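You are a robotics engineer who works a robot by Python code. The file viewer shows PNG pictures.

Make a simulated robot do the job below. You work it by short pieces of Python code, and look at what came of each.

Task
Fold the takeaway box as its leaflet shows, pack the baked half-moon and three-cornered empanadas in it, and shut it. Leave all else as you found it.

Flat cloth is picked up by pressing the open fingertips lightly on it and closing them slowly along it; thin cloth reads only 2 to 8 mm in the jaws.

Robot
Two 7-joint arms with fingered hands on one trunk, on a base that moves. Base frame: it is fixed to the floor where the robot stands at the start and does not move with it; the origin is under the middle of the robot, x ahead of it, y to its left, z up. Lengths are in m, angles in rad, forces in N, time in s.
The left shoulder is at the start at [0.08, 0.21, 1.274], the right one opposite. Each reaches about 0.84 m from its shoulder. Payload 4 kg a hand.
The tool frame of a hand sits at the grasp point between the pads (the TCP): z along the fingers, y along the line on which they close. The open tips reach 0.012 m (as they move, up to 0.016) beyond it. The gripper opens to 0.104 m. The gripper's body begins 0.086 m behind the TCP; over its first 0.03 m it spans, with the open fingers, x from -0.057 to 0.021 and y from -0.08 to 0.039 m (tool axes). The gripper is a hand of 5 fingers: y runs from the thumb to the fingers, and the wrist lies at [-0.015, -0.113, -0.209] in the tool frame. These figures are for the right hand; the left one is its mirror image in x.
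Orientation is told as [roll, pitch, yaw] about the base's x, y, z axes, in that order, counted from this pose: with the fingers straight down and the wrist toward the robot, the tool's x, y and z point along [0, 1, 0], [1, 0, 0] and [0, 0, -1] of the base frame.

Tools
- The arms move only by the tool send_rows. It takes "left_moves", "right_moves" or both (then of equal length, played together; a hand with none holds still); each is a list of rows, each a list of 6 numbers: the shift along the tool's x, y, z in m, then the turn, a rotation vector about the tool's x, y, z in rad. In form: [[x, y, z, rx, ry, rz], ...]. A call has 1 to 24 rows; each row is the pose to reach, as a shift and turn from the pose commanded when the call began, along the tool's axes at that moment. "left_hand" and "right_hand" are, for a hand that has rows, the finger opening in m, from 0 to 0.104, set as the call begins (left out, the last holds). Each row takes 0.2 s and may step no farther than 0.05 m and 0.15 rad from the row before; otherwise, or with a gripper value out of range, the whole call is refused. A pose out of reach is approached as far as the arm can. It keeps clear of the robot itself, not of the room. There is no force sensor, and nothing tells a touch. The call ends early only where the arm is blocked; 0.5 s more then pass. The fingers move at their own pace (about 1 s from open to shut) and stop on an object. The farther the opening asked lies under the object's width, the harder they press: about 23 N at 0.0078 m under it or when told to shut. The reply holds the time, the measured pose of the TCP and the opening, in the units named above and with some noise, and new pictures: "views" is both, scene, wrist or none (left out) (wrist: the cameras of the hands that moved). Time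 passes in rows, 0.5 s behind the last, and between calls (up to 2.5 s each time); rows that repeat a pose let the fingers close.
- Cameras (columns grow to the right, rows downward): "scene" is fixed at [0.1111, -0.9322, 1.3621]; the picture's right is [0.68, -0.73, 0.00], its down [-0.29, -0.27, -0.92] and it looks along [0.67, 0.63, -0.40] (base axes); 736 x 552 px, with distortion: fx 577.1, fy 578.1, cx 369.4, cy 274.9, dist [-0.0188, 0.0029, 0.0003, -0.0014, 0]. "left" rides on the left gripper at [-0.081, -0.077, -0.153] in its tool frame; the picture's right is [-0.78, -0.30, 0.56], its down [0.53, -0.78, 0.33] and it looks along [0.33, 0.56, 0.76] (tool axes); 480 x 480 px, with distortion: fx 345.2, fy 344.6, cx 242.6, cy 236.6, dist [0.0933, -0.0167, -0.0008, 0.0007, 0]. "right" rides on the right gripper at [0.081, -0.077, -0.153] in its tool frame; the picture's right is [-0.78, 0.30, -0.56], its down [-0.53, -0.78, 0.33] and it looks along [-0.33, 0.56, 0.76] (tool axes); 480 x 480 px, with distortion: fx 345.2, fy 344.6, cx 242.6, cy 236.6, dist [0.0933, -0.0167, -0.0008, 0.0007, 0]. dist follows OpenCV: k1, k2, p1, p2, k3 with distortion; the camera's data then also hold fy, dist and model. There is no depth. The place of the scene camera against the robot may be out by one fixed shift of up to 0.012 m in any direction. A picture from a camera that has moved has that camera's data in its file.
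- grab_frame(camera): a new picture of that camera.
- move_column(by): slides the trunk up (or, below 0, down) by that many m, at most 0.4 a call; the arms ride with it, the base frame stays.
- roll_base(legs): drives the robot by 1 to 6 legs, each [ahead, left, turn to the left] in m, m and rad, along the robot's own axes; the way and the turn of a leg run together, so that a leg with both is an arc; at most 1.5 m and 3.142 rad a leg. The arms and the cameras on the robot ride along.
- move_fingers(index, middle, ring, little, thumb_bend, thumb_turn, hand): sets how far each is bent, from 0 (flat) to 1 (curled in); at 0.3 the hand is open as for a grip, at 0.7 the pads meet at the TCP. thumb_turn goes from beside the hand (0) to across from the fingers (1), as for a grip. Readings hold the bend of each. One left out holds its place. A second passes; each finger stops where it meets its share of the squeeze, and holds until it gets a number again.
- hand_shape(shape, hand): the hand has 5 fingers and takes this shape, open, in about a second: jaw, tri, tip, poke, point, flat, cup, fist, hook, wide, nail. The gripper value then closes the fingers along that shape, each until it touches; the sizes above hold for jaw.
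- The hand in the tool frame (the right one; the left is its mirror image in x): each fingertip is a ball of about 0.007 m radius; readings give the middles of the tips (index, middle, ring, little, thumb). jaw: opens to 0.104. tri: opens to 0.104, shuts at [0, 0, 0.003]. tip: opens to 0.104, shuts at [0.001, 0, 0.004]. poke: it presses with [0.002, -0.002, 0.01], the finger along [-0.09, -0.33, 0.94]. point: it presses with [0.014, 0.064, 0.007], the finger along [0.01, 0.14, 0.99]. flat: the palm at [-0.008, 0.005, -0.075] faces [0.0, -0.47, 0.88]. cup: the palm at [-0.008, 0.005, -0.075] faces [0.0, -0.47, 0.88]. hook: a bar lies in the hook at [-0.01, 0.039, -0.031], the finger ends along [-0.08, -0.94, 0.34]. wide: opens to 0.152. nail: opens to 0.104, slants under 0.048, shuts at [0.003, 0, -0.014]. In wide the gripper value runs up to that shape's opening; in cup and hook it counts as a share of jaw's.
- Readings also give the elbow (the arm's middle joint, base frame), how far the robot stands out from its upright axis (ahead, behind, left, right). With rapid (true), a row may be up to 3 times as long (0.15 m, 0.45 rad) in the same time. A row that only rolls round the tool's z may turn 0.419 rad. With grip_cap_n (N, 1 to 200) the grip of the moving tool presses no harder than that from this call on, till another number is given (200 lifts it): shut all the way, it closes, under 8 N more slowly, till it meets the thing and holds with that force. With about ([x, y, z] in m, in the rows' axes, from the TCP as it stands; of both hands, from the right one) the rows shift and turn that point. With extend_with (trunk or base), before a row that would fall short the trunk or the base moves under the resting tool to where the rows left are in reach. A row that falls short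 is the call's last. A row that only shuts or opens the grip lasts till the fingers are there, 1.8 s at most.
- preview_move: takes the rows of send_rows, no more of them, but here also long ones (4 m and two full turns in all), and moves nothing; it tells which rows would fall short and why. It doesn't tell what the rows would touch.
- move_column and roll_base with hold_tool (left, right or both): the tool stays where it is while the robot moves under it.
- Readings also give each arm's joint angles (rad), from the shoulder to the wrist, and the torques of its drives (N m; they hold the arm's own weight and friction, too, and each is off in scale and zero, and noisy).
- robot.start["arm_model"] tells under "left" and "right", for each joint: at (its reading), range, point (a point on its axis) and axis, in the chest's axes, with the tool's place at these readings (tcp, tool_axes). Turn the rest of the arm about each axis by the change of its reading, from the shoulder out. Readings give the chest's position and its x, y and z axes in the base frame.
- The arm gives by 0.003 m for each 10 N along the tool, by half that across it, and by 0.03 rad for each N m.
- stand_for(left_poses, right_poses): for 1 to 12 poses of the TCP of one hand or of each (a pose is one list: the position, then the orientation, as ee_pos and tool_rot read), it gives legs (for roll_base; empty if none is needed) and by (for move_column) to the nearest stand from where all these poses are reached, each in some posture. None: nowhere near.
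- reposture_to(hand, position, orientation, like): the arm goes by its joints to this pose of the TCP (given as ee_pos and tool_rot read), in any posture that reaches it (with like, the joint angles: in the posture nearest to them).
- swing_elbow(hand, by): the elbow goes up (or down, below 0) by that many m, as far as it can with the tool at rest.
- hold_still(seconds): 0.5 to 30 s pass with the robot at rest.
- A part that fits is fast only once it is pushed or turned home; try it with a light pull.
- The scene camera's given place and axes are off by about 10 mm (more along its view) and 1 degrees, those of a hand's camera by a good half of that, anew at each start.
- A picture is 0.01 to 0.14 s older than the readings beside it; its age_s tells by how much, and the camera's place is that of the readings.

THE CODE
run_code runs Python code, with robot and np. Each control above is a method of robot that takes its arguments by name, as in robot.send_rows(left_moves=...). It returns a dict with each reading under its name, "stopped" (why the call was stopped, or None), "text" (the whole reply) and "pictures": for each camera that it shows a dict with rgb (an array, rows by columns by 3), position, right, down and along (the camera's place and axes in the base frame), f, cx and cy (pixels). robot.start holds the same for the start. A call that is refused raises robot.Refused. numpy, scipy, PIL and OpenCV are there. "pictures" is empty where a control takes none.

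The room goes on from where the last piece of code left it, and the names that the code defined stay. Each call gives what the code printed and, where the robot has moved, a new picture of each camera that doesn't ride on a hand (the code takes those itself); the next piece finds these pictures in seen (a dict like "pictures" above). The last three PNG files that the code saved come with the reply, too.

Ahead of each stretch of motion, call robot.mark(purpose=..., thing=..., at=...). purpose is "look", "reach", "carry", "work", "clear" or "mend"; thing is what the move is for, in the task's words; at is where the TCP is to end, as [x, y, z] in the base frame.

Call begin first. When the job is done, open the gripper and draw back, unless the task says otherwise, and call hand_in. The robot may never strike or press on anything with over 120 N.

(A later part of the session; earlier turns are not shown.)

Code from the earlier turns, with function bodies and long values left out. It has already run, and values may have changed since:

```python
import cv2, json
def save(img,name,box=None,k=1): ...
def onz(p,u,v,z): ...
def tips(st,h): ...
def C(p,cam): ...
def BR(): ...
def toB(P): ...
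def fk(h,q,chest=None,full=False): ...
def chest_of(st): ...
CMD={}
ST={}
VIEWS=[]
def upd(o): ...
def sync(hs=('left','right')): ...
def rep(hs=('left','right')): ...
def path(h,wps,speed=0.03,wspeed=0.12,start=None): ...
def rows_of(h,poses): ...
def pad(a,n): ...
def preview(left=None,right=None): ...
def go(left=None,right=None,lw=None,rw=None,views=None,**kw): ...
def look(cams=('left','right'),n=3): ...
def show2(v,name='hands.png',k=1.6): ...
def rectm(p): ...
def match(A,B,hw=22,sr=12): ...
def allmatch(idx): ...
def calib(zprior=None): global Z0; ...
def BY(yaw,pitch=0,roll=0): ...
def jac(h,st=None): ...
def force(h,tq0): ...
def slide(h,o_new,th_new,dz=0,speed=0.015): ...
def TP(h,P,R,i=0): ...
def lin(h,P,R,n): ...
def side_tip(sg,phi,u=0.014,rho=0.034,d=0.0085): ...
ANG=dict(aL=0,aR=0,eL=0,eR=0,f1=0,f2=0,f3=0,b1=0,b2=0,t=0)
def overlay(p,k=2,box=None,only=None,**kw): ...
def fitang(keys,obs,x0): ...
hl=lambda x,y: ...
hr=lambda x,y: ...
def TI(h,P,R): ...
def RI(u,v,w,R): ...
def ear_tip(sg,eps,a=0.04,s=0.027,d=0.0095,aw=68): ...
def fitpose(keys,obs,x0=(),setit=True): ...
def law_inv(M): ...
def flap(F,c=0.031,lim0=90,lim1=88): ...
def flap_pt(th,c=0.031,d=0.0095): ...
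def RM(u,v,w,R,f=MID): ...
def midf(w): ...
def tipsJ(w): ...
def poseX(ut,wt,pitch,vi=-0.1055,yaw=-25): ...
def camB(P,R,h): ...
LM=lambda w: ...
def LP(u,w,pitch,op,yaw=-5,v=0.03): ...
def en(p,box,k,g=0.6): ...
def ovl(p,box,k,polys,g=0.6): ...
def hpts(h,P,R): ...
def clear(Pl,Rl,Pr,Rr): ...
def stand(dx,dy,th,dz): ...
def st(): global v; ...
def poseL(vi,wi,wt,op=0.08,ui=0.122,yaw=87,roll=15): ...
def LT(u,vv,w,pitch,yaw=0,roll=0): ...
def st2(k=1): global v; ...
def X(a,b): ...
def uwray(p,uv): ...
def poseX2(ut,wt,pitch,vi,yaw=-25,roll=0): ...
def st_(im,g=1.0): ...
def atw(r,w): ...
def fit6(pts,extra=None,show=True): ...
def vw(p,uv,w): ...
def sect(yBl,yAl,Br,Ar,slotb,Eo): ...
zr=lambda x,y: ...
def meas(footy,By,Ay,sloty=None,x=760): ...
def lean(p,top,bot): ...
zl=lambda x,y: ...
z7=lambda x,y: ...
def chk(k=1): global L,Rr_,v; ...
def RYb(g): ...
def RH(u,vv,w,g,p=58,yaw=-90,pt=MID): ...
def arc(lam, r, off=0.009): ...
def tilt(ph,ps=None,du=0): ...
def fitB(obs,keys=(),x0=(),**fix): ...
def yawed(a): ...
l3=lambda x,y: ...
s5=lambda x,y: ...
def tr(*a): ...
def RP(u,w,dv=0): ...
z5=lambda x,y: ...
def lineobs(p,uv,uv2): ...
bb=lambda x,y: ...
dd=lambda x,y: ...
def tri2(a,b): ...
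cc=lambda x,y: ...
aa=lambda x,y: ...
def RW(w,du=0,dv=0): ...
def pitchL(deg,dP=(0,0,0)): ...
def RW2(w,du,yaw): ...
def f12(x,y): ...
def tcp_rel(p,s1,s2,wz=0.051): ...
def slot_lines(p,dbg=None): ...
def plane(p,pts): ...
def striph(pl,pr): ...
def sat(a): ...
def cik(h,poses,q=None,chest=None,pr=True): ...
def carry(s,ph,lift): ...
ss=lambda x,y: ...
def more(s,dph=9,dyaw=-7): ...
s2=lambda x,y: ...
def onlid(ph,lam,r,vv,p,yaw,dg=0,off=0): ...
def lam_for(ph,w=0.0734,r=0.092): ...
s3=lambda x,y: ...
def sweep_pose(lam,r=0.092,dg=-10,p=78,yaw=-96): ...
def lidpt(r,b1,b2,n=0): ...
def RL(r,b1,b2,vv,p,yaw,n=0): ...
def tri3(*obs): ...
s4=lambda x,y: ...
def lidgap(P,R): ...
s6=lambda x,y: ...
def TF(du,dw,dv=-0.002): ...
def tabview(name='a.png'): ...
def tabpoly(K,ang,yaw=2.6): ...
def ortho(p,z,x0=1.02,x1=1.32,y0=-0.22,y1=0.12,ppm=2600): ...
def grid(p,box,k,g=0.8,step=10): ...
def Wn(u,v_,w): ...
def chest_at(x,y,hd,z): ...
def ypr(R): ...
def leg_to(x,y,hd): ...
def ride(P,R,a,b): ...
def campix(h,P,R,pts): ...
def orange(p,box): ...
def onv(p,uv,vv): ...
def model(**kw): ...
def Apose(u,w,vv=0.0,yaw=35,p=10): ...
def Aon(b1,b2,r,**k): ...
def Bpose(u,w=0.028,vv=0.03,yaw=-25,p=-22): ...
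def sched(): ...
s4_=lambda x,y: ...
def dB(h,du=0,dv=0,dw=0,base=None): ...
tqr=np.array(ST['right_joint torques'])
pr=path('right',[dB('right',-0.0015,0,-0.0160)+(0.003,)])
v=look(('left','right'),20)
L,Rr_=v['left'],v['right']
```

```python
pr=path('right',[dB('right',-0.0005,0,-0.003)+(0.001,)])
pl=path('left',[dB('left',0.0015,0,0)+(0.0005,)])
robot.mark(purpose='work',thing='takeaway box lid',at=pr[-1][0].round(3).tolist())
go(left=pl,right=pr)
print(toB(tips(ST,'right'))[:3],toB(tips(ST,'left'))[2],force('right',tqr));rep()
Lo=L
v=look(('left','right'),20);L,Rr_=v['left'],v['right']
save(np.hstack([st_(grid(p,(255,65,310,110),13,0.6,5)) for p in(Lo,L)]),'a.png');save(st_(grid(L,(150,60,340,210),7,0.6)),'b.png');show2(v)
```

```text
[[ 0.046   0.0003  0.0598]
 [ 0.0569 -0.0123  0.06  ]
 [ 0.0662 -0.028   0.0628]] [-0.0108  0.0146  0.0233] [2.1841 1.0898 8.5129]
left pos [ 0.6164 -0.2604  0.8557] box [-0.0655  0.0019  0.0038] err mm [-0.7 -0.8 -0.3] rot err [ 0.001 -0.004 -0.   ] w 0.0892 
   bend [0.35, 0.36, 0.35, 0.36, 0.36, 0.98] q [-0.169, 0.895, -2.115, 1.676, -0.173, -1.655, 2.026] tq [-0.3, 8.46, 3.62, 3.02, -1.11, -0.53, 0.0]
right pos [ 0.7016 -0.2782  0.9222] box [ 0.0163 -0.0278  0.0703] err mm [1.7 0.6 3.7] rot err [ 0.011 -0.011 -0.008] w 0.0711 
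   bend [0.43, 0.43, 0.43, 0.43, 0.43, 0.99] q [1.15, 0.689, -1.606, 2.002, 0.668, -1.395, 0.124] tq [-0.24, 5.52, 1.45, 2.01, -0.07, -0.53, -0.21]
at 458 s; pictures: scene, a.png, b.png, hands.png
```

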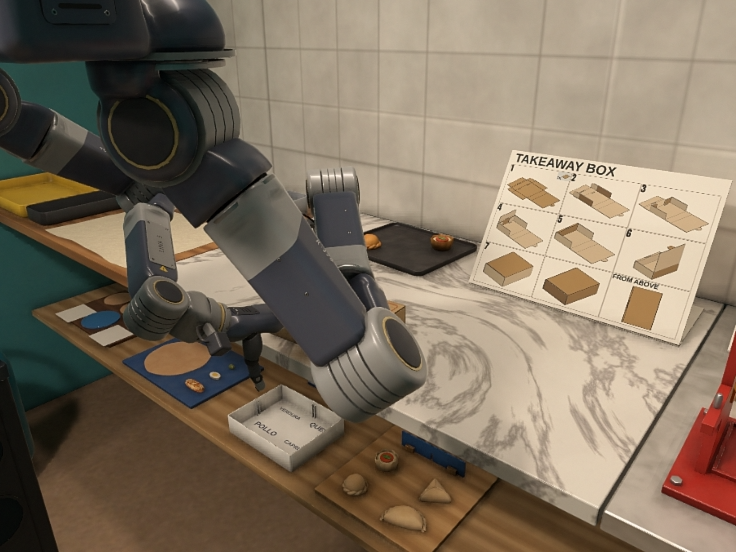

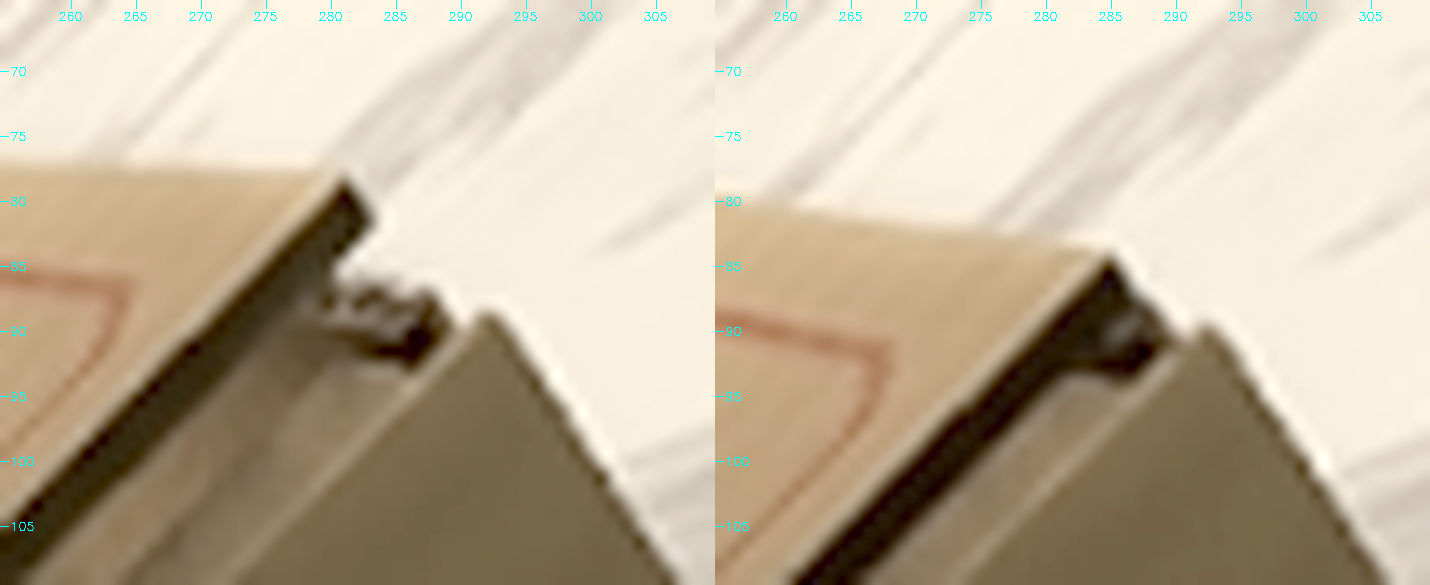

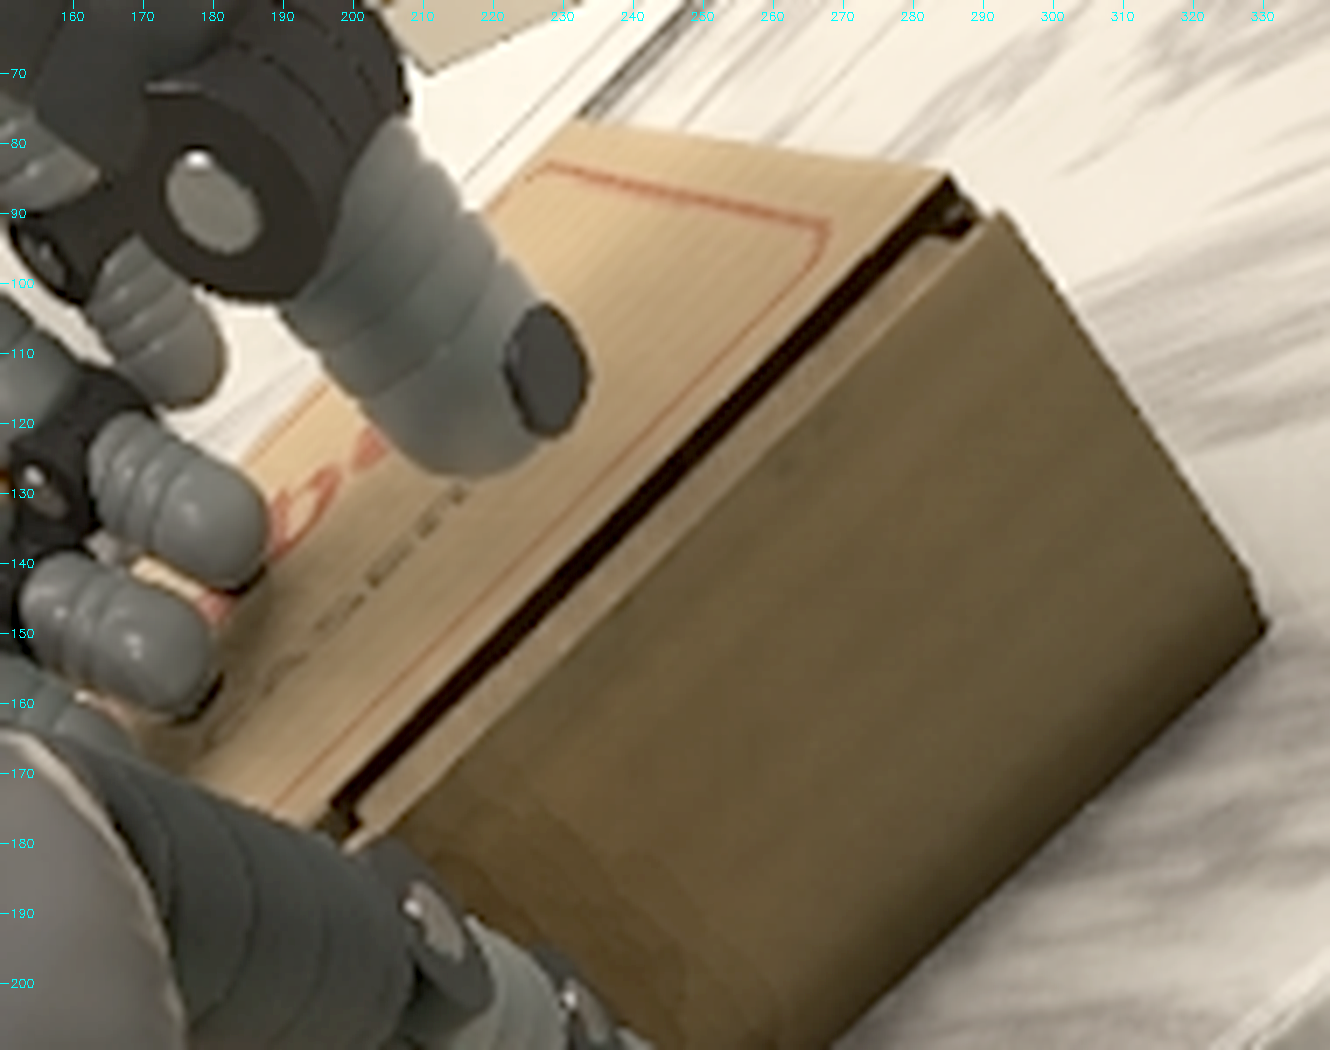

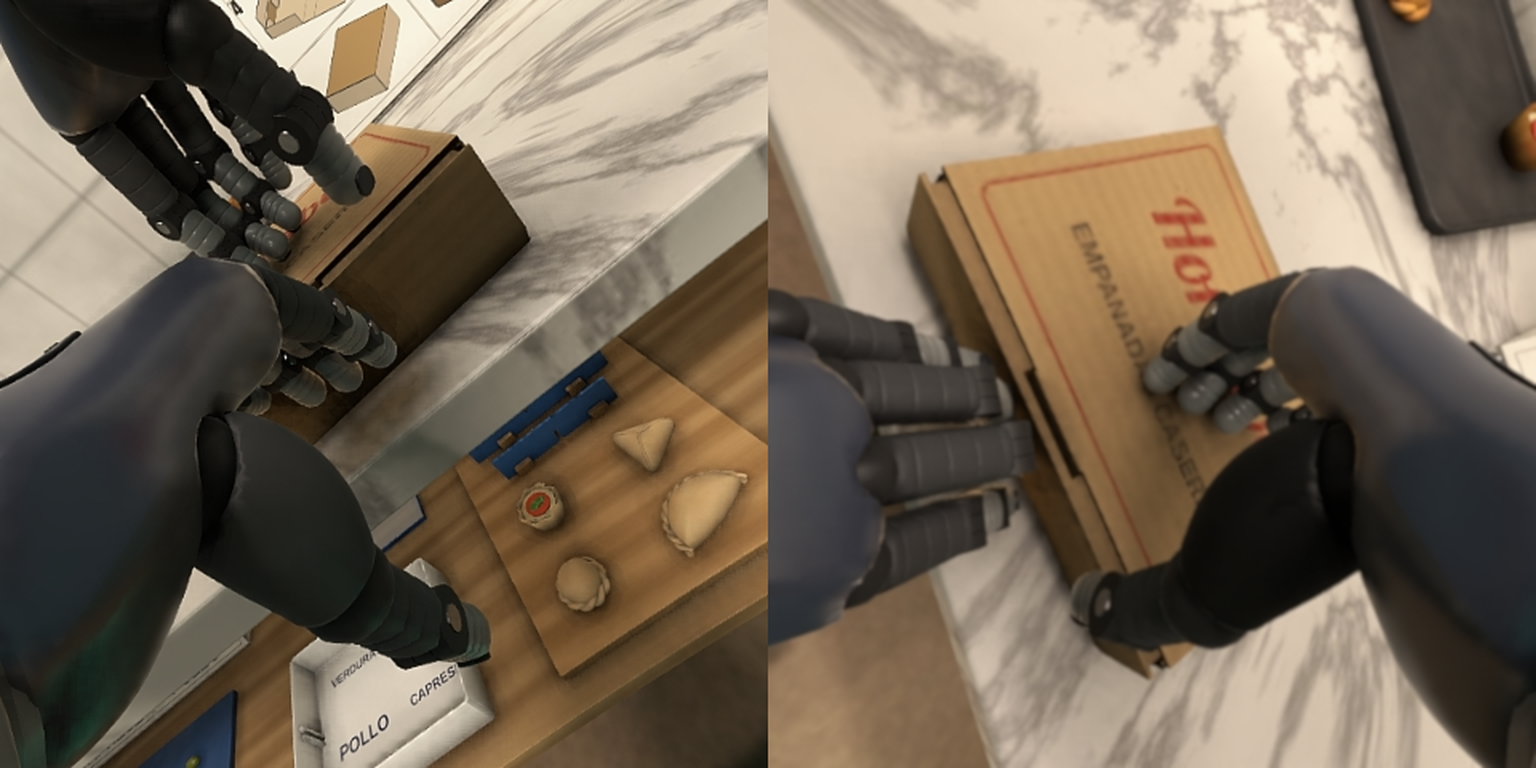

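```python
pr=path('right',[dB('right',0,0,-0.0018)+(0.001,)])
robot.mark(purpose='work',thing='takeaway box lid',at=pr[-1][0].round(3).tolist())
go(right=pr)
print(toB(tips(ST,'right'))[:2],force('right',tqr))
Lo=look(('left',),10)['left']
pr=path('right',[dB('right',0,0,0.008)+(0.004,),dB('right',0,-0.002,0.022)+(0.008,)])
pl=path('left',[dB('left',-0.012,0,0.002)+(0.004,)])
robot.mark(purpose='clear',thing='takeaway box',at=pr[-1][0].round(3).tolist())
go(left=pl,right=pr)
v=look(('left','right'),20);L,Rr_=v['left'],v['right']
save(np.hstack([st_(grid(p,(245,60,320,120),9,0.6,5)) for p in(Lo,L)]),'a.png');save(st_(grid(L,(150,60,340,210),7,0.6)),'b.png');show2(v)
```

```text
[[ 0.046   0.0012  0.0603]
 [ 0.0569 -0.0114  0.0606]] [ 1.641   2.1762 14.6571]
at 460 s; pictures: scene, a.png, b.png, hands.png
```

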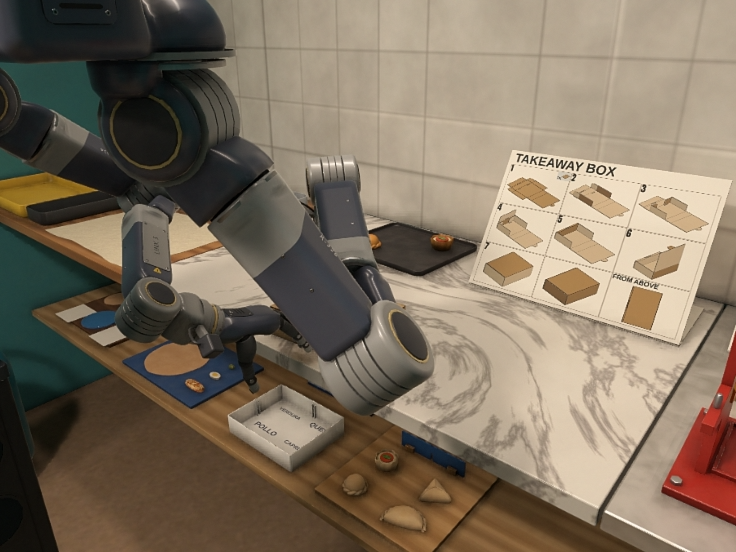

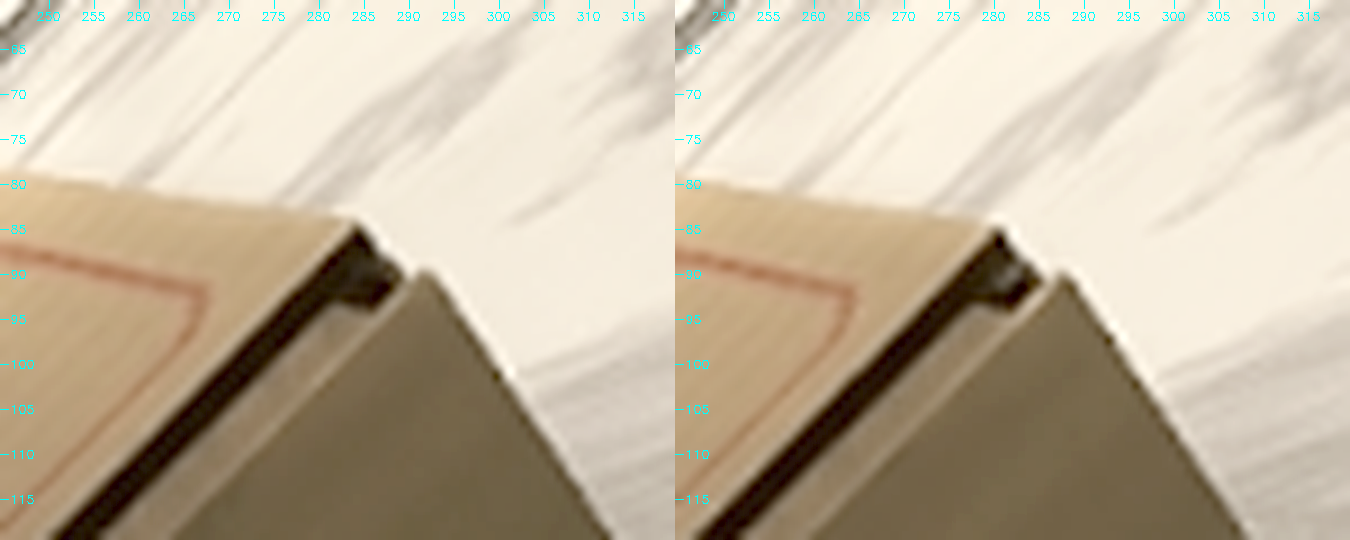

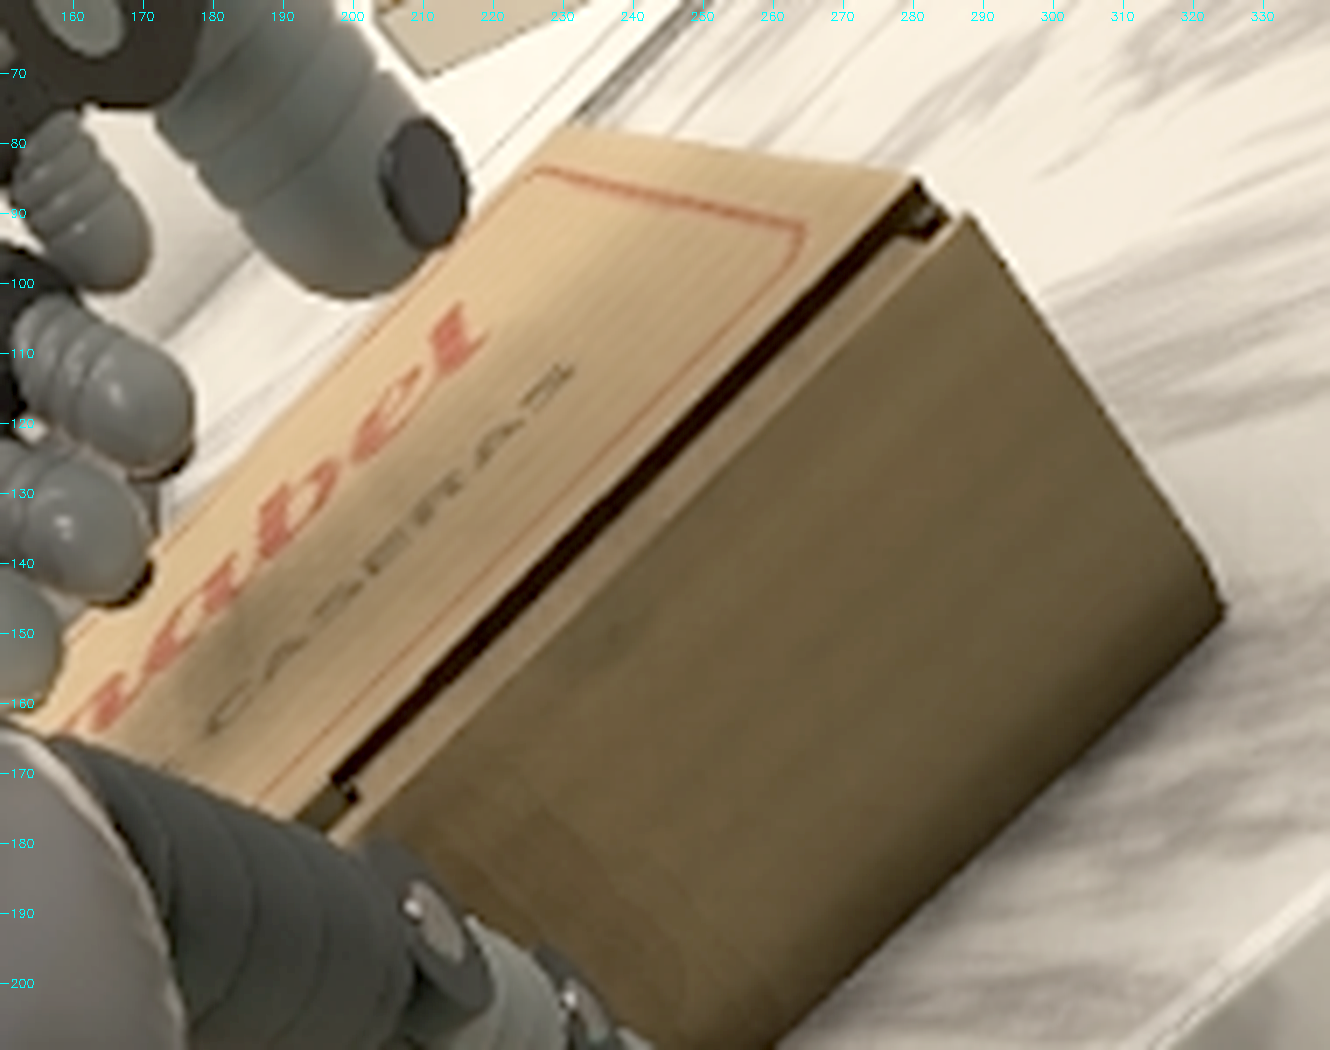

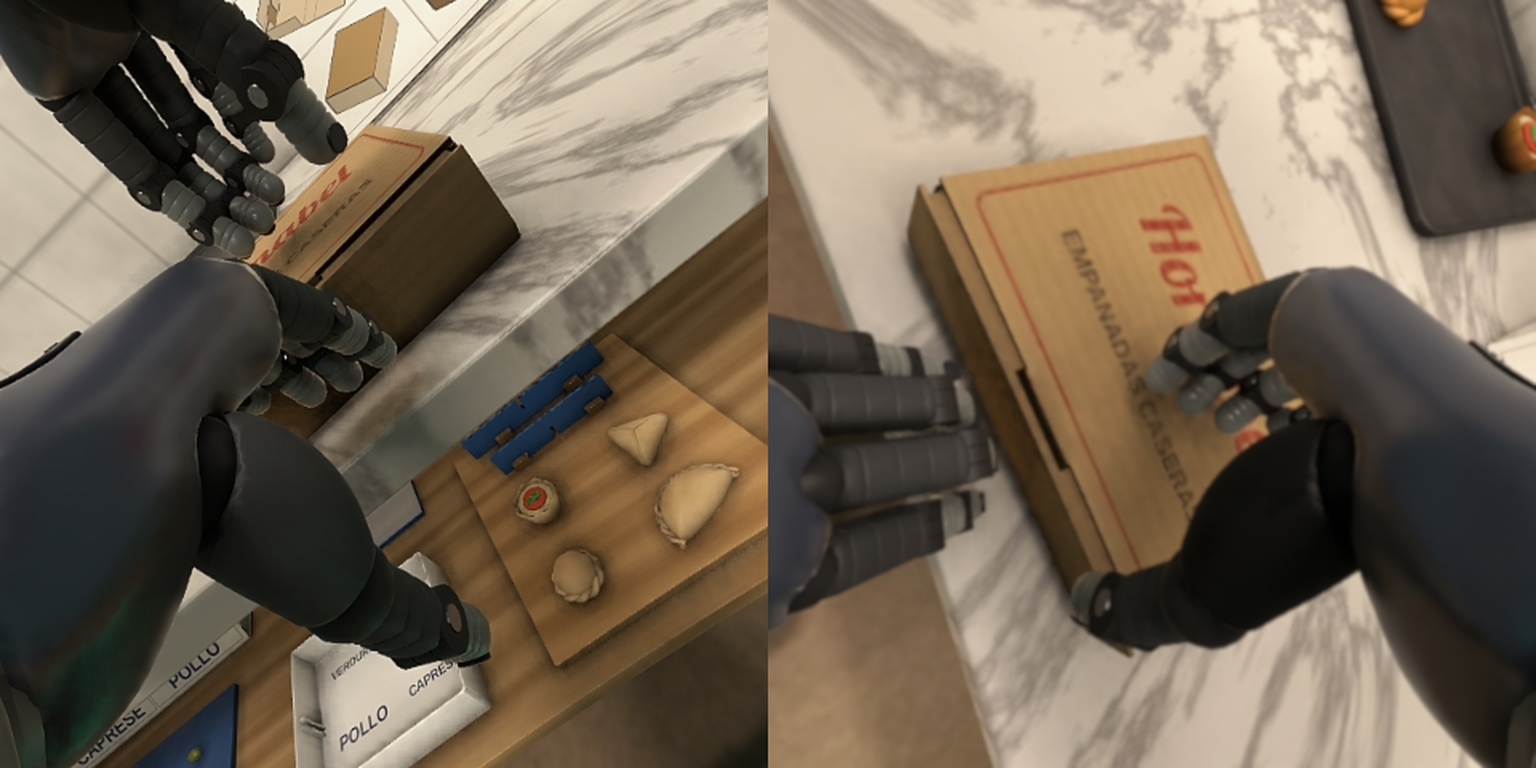

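```python
PR=np.array([0.70,-0.46,1.08]);PLf=np.array([0.59,-0.03,1.05])
pr=path('right',[(CMD['right'][0]+[0.0,-0.05,0.06],BY(38,8)),(PR,BY(45,2,8))],speed=0.03)
pl=path('left',[(CMD['left'][0]+[-0.02,0.05,0.05],BY(-22,-19),0.022),(PLf,BY(-40,-8))],speed=0.033)
n=max(len(pl),len(pr));print(len(pl),len(pr),min(clear(*a,*b) for a,b in zip(pad(pl,n),pad(pr,n))));preview(left=pl,right=pr)
robot.mark(purpose='clear',thing='takeaway box',at=PR.round(3).tolist())
go(left=pl,right=pr,lw=0.104,rw=0.104)
rep()
v=look(('left','right','scene'),16);L,Rr_,S=v['left'],v['right'],v['scene'];show2(v);save(np.hstack([overlay(L,1.6),overlay(Rr_,1.6)]),'a.png');save(en(S,(230,190,490,400),5,0.8),'b.png')
```

```text
11 8 (np.float64(0.088), 4, 5)
left 11 left hand would fall short: row 10, 11 (row 10: the arm would meet the robot's body; short by 0.026 m and 0.035 rad; another posture of the arm reaches the last pose; with extend_with the robot looks for a place from which the rows are in reach)
left fingertips at the last pose, as now bent (base frame): [[0.63, -0.062, 1.053], [0.639, -0.048, 1.053], [0.648, -0.035, 1.057], [0.654, -0.019, 1.073], [0.545, -0.002, 1.039]]
right 8 every row is in reach
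right fingertips at the last pose, as now bent (base frame): [[0.72, -0.421, 1.075], [0.733, -0.432, 1.073], [0.747, -0.442, 1.074], [0.762, -0.45, 1.085], [0.674, -0.493, 1.079]]
left pos [ 0.5868 -0.0819  1.011 ] box [-0.0696  0.1828  0.1591] err mm [ -3.2 -51.9 -39. ] rot err [-0.021 -0.04   0.079] w 0.0957 
   bend [0.32, 0.3, 0.3, 0.33, 0.34, 0.97] q [0.721, 1.792, -2.286, 2.517, 0.063, -0.962, 1.845] tq [-0.54, 8.13, 3.1, 1.73, -0.75, -0.36, 0.06]
right pos [ 0.7034 -0.4591  1.0797] box [-0.0075 -0.2071  0.2278] err mm [ 3.4  0.9 -0.3] rot err [ 0.002  0.005 -0.005] w 0.0963 
   bend [0.3, 0.3, 0.3, 0.32, 0.36, 0.98] q [1.466, 1.021, -1.018, 1.857, 1.574, -1.74, -0.456] tq [-0.33, 10.02, 4.13, 2.07, 0.55, 0.83, -0.01]
at 487 s; pictures: scene, hands.png, a.png, b.png
```

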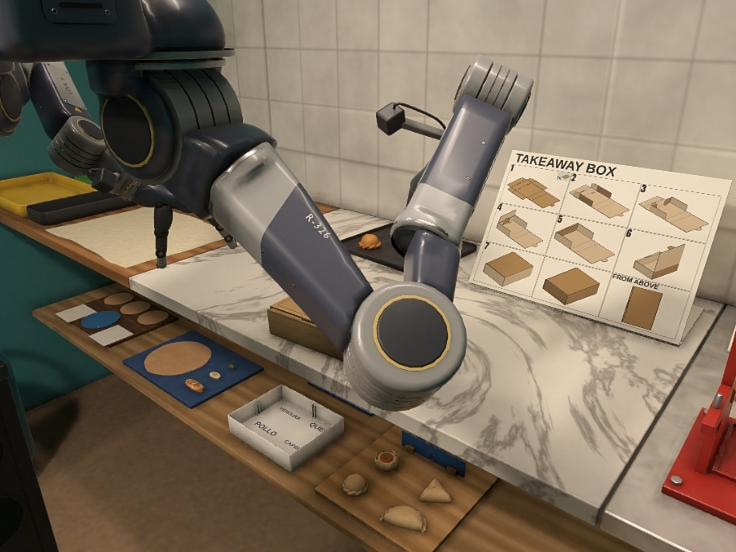

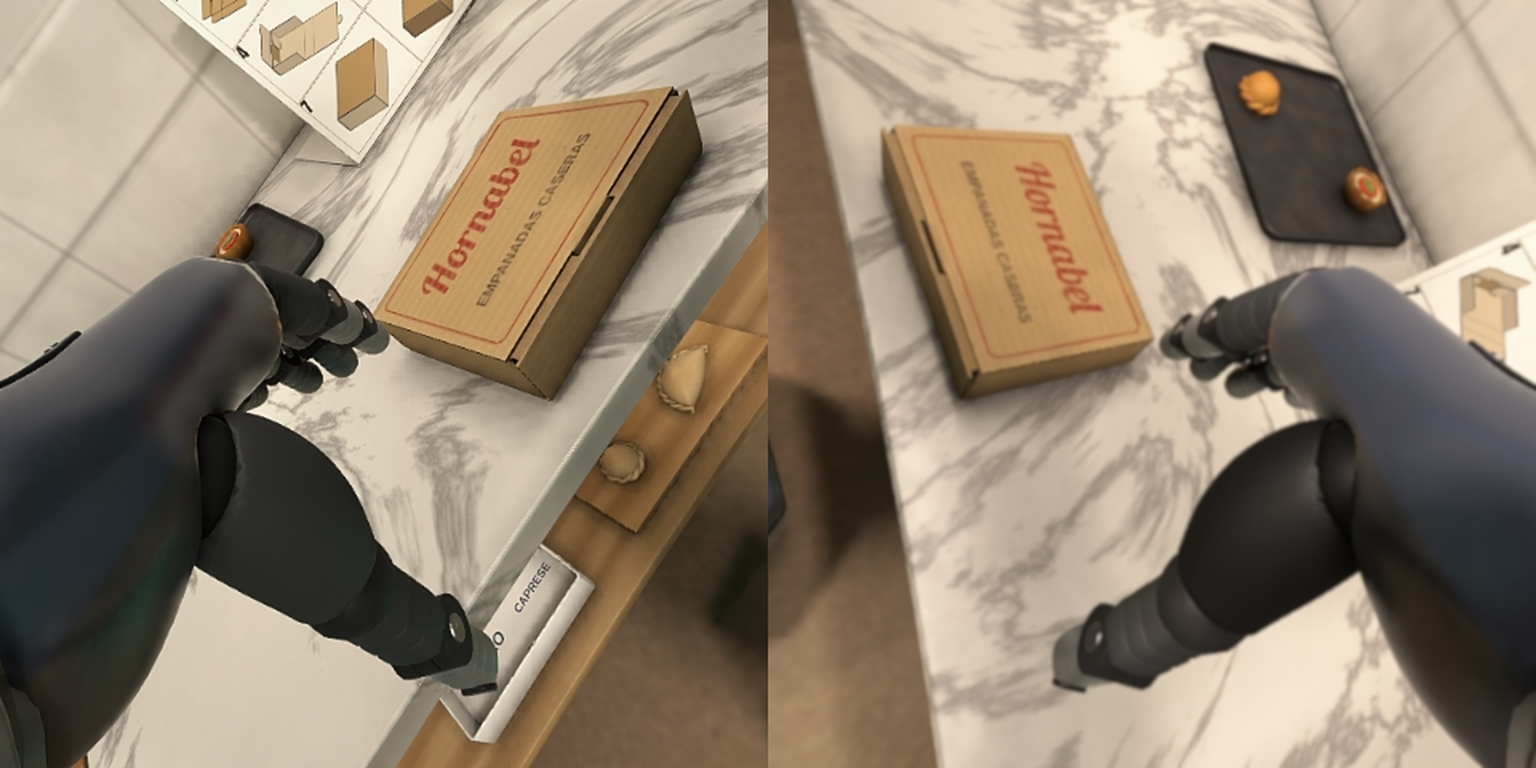

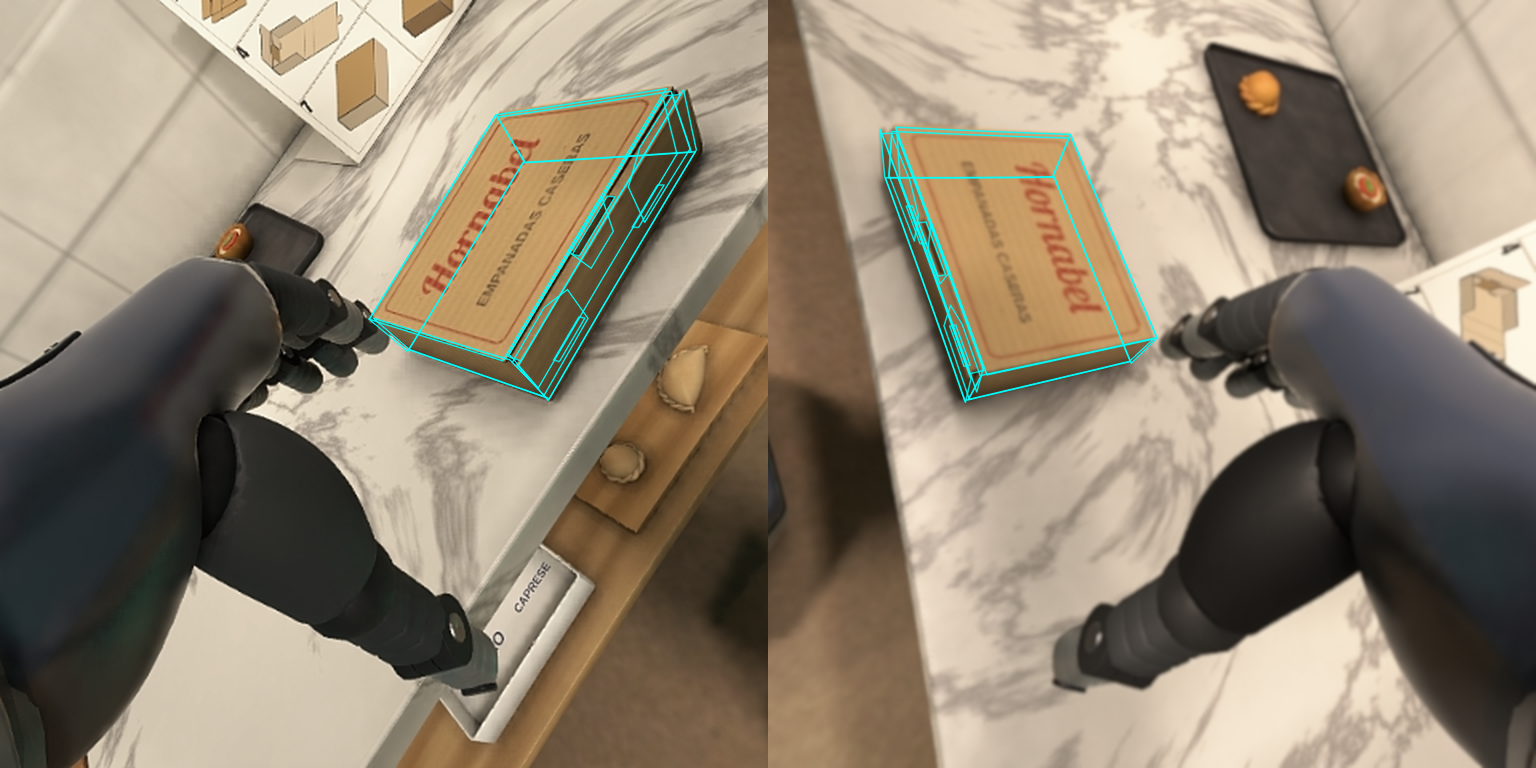

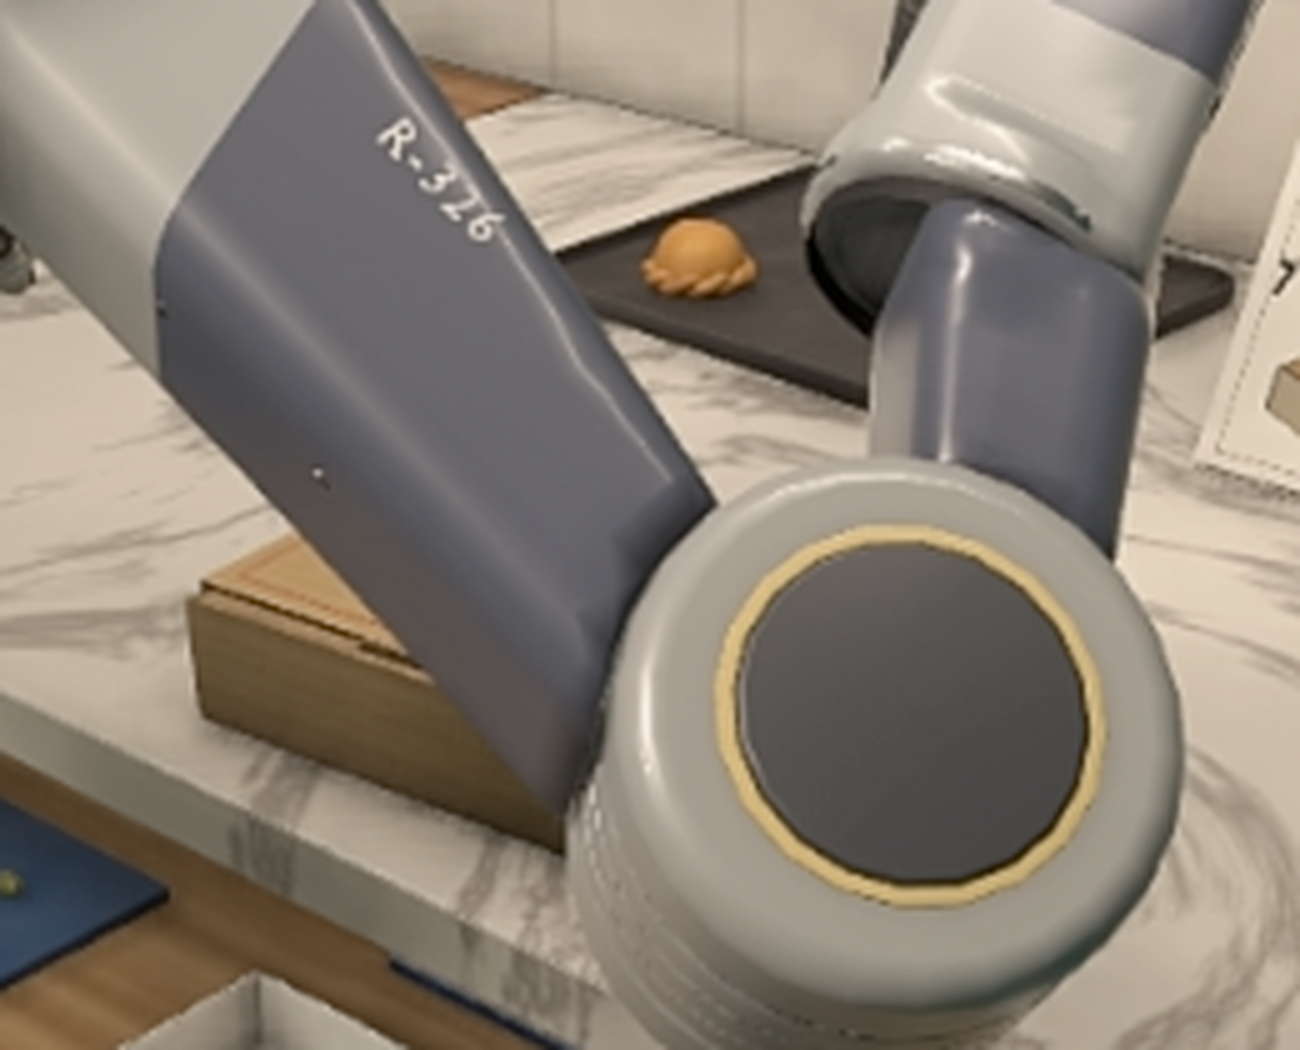

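```python
print(ST['text'][-300:])
o=upd(robot.hold_still(seconds=1.0));print(ST['clock'],ST['stopped'])
for h in('left','right'): print(h,ST[h+'_ee_pos'],ST[h+'_width'],ST[h+'_joint angles'],ST[h+'_joint torques'],ST[h+'_elbow'])
v=look(('left','right','scene'),6);L,Rr_,S=v['left'],v['right'],v['scene']
save(np.hstack([robot.start['pictures']['scene']['rgb'],S['rgb']]),'a.png')
save(en(L,(215,40,455,265),5,0.7),'b.png')
print('round',onz(C(Rr_,'right'),*hr(1259,94),0.868),'tartlet',onz(C(Rr_,'right'),*hr(1364,190),0.868))
```

```text
out the tool's z of: [2.269, -1.92]
trunk travel left (down, up): [-0.649, 0.191]
robot x, y, heading: [0.2875, -0.1979, 0.148]
stands out: [0.456, 0.27, 0.484, 0.529]
chest position: [0.2894, -0.1986, 1.2755]
chest axes: [[0.9893, 0.1459, -0.0022], [-0.1459, 0.9893, 0.0008], [0.0023, -0.0005, 1.0]]
490.1 None
left [0.5865, -0.0818, 1.0111] 0.0957 [0.719, 1.791, -2.286, 2.517, 0.063, -0.967, 1.847] [-0.11, 7.76, 2.92, 1.6, -0.86, -0.28, -0.02] [0.5167, 0.251, 1.352]
right [0.7034, -0.4585, 1.0798] 0.0963 [1.466, 1.021, -1.018, 1.859, 1.574, -1.74, -0.454] [-0.45, 10.02, 4.35, 1.74, 0.61, 0.82, -0.09] [0.4417, -0.6389, 1.1091]
round [1.1035 0.0035 0.868 ] tartlet [ 1.2273 -0.126   0.868 ]
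at 499 s; pictures: scene, a.png, b.png
```

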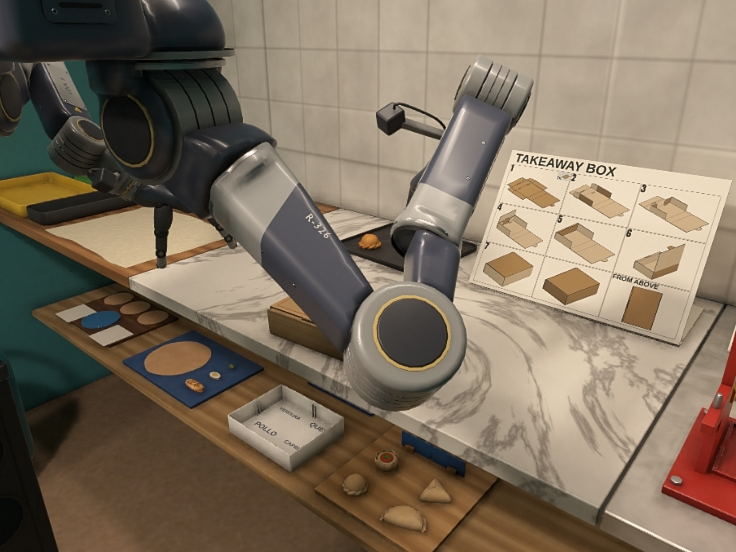

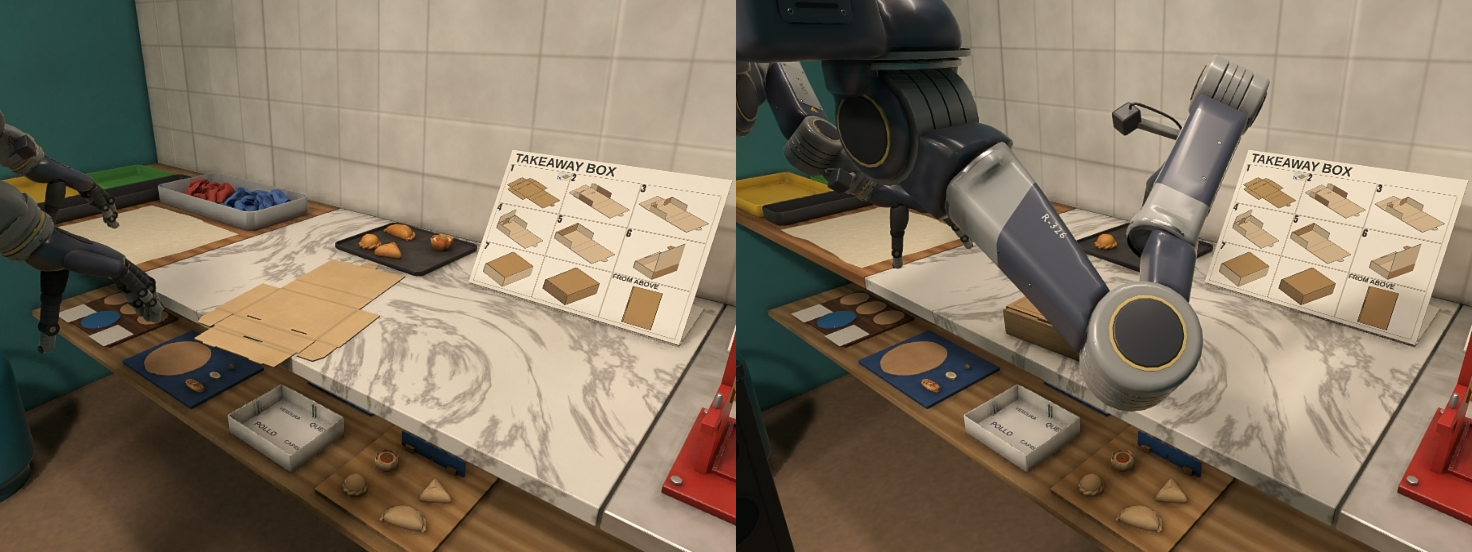

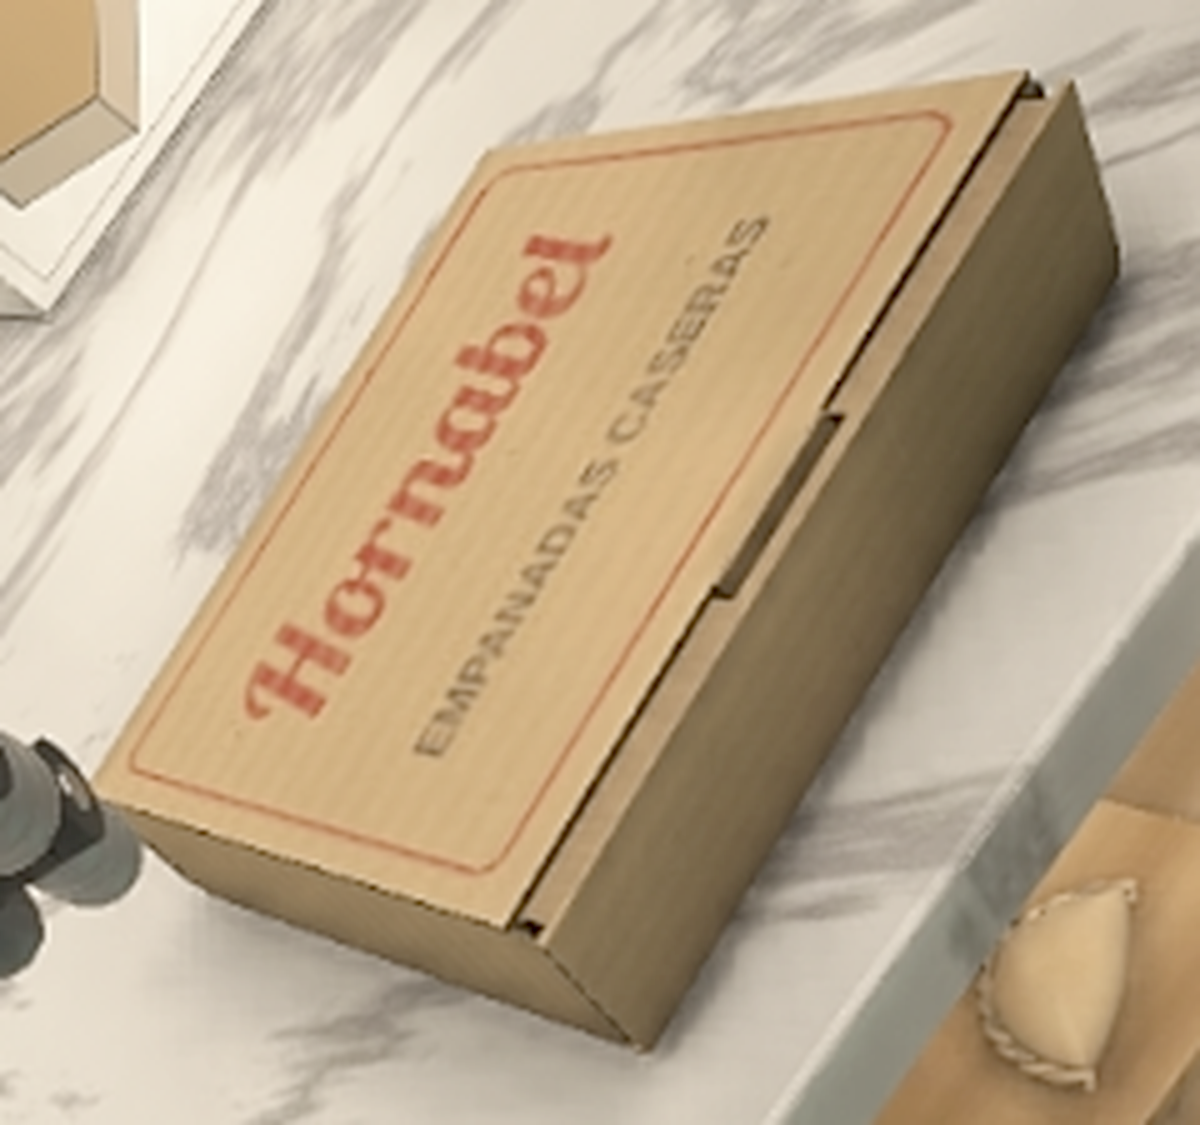

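```python
fr=[robot.grab_frame(camera='left')['pictures']['left'] for _ in range(6)]
print(np.std([f['position'] for f in fr],0)*1e3)
a=np.mean([f['rgb'].astype(float) for f in fr],0).mean(2);b=VIEWS[-6]['rgb'].astype(float).mean(2);print(VIEWS[-6]['cam'])
for n,bx_ in [('lid front',(330,60,430,230)),('counter',(250,280,330,360)),('thumb',(250,380,320,440))]:
    x0,y0,x1,y1=bx_;print(n,np.round(cv2.phaseCorrelate(a[y0:y1,x0:x1].copy(),b[y0:y1,x0:x1].copy())[0],2))
pts=fk('left',ST['left_joint angles'],chest_of(ST),True)[2];print('shoulder',pts[1][0],'elbow',pts[3][0],'wrist',pts[5][0],np.linalg.norm(pts[1][0]-pts[5][0]))
print(robot.preview_move(left_moves=[[0,0,0,0,0,0]])['text'])
```

```text
[0. 0. 0.]
left
lid front [0.   0.01]
counter [ 0.01 -0.  ]
thumb [0.   0.01]
shoulder [0.3351 0.021  1.2757] elbow [0.5115 0.2514 1.3541] wrist [0.4565 0.0014 1.1964] 0.14627496138817334
every row is in reach
left fingertips at the last pose, as now bent (base frame): [[0.633, -0.115, 1.02], [0.642, -0.101, 1.018], [0.648, -0.086, 1.022], [0.649, -0.07, 1.039], [0.532, -0.056, 0.999]]
at 504 s; pictures: scene
```

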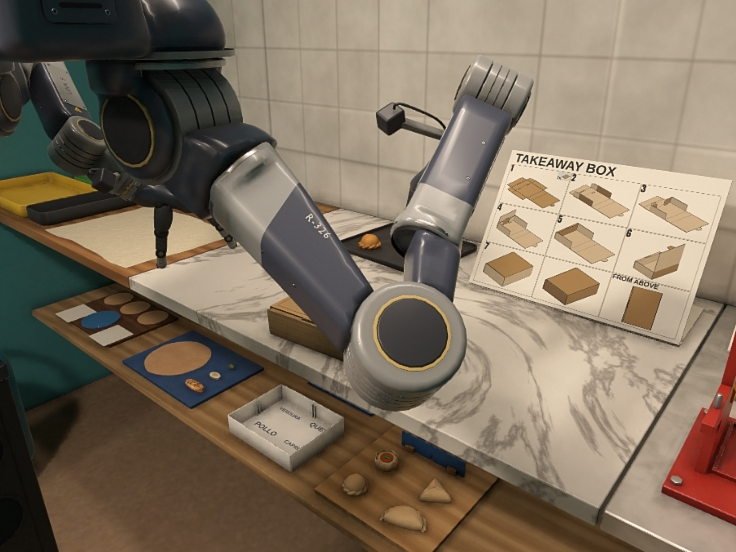

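Request:
hand_in()

```text
Handed in.
```

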